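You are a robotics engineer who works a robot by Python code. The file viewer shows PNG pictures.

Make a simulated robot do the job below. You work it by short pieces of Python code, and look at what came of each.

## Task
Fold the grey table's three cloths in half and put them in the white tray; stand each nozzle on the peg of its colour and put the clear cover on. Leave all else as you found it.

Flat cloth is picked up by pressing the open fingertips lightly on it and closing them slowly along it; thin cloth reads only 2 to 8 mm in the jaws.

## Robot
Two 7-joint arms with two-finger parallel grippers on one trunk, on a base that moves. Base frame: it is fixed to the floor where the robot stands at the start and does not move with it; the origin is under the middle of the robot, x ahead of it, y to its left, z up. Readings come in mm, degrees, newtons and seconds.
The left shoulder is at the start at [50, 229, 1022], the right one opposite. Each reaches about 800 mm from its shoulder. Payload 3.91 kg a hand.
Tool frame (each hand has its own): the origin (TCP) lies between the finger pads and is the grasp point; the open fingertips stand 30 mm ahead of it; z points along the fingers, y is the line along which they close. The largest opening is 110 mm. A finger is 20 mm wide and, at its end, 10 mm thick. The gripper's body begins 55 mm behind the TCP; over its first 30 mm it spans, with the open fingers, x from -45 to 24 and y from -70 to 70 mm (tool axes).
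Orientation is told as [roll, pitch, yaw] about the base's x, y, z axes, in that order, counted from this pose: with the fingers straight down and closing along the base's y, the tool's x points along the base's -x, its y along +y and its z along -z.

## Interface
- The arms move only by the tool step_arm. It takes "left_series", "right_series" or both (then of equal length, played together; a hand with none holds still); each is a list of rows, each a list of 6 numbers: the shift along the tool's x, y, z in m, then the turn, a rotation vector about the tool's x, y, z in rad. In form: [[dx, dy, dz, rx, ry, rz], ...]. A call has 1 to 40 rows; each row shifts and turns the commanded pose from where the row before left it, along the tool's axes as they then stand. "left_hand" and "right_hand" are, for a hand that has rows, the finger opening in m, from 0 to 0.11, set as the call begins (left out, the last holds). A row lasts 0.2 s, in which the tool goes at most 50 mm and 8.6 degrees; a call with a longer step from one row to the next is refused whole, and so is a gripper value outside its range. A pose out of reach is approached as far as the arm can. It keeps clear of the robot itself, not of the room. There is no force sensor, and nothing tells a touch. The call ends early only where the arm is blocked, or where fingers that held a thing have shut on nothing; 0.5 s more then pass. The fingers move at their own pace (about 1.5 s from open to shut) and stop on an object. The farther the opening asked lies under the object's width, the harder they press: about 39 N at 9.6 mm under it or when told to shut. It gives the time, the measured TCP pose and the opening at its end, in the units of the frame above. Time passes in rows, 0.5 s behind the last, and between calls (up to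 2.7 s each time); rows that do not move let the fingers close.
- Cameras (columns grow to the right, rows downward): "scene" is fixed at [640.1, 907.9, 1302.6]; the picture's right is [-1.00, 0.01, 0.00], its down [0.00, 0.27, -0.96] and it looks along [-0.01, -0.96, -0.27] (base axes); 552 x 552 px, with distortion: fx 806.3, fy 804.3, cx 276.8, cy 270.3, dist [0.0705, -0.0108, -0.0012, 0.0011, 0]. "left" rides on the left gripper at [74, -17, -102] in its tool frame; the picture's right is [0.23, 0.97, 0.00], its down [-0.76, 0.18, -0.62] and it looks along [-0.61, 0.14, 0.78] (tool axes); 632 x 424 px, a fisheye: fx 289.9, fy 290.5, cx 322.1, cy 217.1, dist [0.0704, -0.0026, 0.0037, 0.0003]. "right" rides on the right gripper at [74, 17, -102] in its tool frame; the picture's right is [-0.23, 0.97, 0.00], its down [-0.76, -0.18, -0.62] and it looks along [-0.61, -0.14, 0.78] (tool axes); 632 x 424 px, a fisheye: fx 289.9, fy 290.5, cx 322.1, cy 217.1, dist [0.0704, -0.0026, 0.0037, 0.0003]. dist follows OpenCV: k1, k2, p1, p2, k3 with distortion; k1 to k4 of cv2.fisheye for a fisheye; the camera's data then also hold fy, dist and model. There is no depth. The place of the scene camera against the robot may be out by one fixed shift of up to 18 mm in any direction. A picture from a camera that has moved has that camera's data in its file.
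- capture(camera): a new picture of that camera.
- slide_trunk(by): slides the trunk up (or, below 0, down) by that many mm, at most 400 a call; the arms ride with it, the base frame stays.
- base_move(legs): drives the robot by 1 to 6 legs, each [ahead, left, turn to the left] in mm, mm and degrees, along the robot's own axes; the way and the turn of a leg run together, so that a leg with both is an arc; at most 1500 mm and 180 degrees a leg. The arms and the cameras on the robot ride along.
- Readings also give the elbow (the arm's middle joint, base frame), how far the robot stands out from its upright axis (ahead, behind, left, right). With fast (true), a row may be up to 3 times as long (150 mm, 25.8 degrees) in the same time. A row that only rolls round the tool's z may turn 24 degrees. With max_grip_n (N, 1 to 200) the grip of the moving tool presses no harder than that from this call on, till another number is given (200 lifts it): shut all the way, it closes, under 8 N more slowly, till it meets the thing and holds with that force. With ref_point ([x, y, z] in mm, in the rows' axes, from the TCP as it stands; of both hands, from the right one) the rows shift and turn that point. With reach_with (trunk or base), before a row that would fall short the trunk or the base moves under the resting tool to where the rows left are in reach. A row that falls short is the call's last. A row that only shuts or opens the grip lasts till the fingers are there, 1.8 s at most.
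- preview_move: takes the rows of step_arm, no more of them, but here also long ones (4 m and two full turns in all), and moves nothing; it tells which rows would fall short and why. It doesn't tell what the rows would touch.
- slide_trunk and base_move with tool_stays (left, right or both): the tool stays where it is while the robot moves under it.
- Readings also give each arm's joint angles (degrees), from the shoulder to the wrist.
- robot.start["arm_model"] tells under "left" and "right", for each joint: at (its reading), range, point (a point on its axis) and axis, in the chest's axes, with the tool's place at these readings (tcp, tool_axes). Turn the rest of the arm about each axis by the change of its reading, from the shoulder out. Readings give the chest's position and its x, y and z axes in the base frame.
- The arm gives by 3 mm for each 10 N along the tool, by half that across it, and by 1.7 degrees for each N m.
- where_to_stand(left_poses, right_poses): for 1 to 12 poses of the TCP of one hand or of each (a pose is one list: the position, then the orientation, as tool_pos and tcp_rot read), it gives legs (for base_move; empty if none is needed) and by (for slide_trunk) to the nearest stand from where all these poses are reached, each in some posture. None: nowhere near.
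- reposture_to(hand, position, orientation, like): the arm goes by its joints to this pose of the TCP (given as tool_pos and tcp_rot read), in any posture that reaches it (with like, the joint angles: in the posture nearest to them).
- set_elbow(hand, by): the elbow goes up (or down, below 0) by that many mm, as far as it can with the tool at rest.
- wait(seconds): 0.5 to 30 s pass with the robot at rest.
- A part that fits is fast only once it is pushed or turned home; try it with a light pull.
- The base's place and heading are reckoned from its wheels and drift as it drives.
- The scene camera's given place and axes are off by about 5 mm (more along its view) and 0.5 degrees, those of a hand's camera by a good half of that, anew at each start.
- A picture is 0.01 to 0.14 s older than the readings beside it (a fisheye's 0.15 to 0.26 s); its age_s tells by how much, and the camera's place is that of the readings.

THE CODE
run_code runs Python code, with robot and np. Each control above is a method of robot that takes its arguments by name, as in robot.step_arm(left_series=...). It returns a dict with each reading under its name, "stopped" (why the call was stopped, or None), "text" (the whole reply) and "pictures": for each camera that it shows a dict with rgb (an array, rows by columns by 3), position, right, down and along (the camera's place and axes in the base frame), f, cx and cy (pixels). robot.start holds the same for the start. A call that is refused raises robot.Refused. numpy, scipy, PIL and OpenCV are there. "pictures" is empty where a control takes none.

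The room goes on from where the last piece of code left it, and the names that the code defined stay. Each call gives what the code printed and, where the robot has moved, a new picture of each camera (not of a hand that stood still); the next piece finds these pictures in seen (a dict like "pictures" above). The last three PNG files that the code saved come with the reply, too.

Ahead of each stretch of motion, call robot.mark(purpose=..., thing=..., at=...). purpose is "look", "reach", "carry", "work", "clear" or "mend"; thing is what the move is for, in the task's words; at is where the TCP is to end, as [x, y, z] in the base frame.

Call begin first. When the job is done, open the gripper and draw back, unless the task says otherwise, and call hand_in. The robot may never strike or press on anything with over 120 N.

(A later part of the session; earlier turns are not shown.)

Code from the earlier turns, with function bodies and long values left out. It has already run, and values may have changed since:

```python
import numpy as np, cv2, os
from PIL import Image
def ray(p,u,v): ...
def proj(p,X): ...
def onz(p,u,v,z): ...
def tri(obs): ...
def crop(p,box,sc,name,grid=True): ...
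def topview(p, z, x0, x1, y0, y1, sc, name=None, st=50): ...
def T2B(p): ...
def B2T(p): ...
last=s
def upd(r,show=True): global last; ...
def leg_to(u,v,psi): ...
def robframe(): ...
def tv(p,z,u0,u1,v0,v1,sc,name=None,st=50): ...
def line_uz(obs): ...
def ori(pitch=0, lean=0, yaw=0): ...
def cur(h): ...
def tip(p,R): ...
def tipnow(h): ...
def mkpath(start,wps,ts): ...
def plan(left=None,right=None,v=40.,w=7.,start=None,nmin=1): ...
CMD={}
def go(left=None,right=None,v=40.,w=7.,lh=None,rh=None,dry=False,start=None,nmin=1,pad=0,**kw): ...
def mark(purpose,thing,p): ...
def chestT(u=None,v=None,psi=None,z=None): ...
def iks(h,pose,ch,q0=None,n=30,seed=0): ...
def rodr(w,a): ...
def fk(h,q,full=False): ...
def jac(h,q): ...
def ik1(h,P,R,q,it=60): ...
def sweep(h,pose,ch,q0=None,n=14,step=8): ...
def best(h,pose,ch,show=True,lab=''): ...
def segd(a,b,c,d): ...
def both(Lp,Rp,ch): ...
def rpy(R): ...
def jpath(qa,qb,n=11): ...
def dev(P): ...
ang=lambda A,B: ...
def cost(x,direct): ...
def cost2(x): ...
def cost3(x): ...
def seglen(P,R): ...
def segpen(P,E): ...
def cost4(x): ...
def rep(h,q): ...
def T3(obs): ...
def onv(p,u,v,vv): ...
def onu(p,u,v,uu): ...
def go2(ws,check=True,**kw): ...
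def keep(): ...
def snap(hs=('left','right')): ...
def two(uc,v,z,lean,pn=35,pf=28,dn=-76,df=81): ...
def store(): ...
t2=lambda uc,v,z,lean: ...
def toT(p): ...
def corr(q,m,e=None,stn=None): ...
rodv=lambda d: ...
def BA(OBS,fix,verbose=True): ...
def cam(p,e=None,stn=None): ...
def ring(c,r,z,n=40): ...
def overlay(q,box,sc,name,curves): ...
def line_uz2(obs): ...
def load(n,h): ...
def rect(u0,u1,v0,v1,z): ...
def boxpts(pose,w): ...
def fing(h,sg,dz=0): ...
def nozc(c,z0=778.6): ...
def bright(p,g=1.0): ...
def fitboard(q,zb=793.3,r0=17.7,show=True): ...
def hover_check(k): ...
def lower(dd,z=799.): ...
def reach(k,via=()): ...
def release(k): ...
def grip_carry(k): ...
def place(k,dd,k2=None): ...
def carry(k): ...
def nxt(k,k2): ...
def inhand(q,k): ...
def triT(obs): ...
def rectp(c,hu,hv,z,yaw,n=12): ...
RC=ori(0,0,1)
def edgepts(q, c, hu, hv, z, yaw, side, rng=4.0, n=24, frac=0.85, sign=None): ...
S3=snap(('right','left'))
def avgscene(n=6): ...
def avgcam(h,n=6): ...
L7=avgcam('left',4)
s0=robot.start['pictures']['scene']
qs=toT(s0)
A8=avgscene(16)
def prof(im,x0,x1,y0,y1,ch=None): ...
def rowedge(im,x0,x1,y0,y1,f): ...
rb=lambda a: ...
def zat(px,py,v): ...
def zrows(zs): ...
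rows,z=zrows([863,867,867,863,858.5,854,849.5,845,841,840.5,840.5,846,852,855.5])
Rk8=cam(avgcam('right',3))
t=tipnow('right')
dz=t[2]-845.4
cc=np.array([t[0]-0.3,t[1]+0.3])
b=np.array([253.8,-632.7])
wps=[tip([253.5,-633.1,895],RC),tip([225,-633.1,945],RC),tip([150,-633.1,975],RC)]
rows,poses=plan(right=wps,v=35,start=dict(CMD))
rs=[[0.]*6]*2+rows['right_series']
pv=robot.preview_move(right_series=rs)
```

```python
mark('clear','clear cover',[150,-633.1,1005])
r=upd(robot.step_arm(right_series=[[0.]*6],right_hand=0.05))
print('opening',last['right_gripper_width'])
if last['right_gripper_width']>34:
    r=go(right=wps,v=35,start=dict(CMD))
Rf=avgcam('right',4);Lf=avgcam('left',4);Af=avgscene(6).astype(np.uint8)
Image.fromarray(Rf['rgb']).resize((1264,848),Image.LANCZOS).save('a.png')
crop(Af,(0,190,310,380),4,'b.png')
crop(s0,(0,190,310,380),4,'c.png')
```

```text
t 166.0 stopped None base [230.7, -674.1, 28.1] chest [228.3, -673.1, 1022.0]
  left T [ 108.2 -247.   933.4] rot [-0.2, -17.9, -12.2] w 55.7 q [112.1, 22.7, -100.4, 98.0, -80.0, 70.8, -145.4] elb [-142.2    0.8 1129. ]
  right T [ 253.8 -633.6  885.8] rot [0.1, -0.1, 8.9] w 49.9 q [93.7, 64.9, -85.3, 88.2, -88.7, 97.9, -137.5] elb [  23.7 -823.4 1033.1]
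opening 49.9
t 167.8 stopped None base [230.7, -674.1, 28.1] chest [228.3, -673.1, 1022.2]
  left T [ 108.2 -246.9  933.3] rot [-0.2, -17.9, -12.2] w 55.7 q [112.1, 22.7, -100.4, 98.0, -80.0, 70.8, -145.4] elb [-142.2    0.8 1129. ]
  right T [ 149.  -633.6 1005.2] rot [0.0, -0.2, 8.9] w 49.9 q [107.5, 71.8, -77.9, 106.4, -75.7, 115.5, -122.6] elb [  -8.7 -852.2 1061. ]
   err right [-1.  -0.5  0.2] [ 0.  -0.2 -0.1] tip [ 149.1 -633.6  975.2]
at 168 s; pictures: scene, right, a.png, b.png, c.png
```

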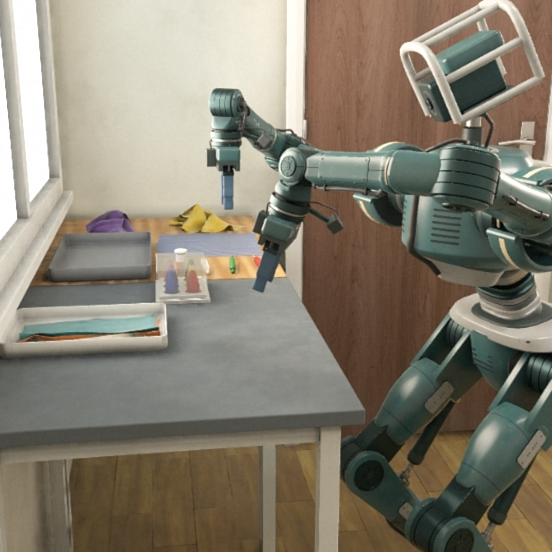

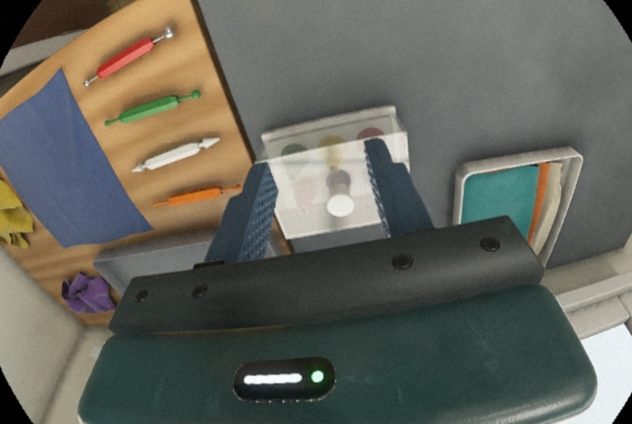

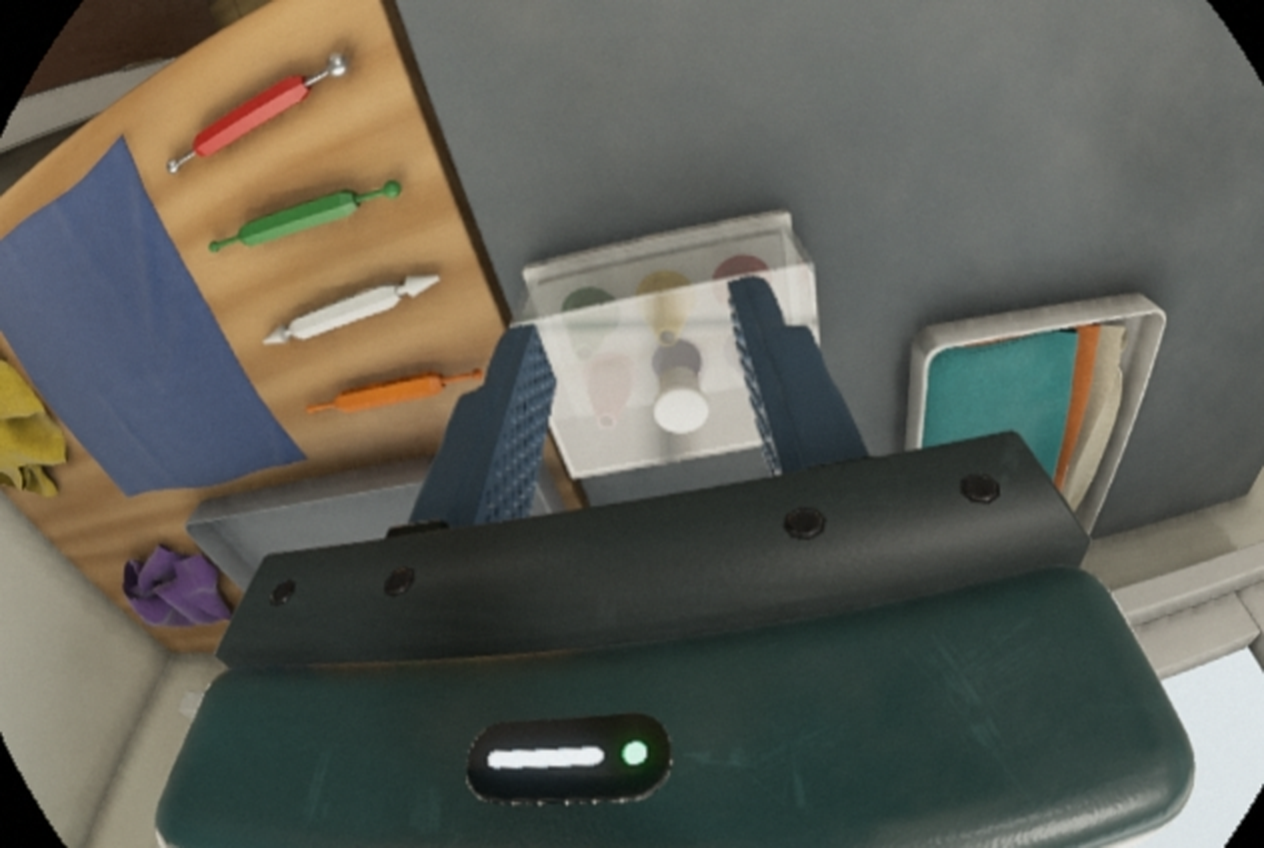

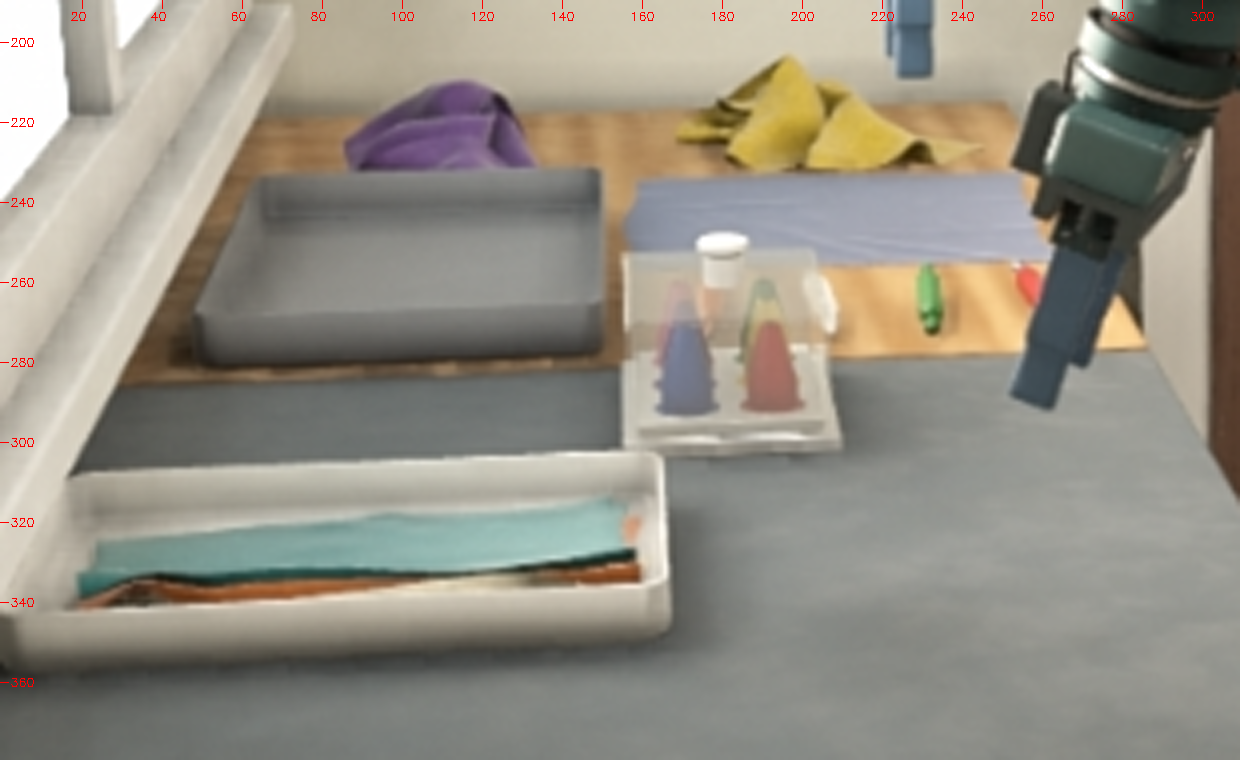

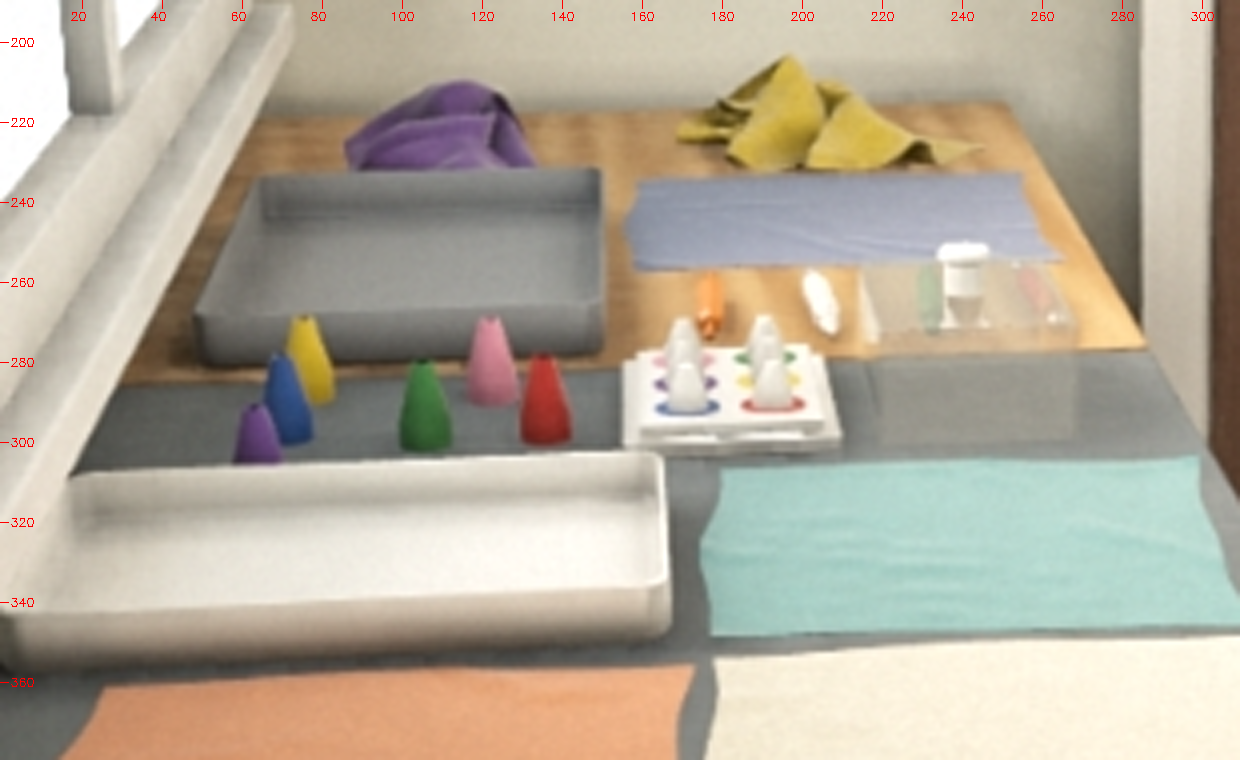

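Request:
hand_in()

```text
Handed in.
```

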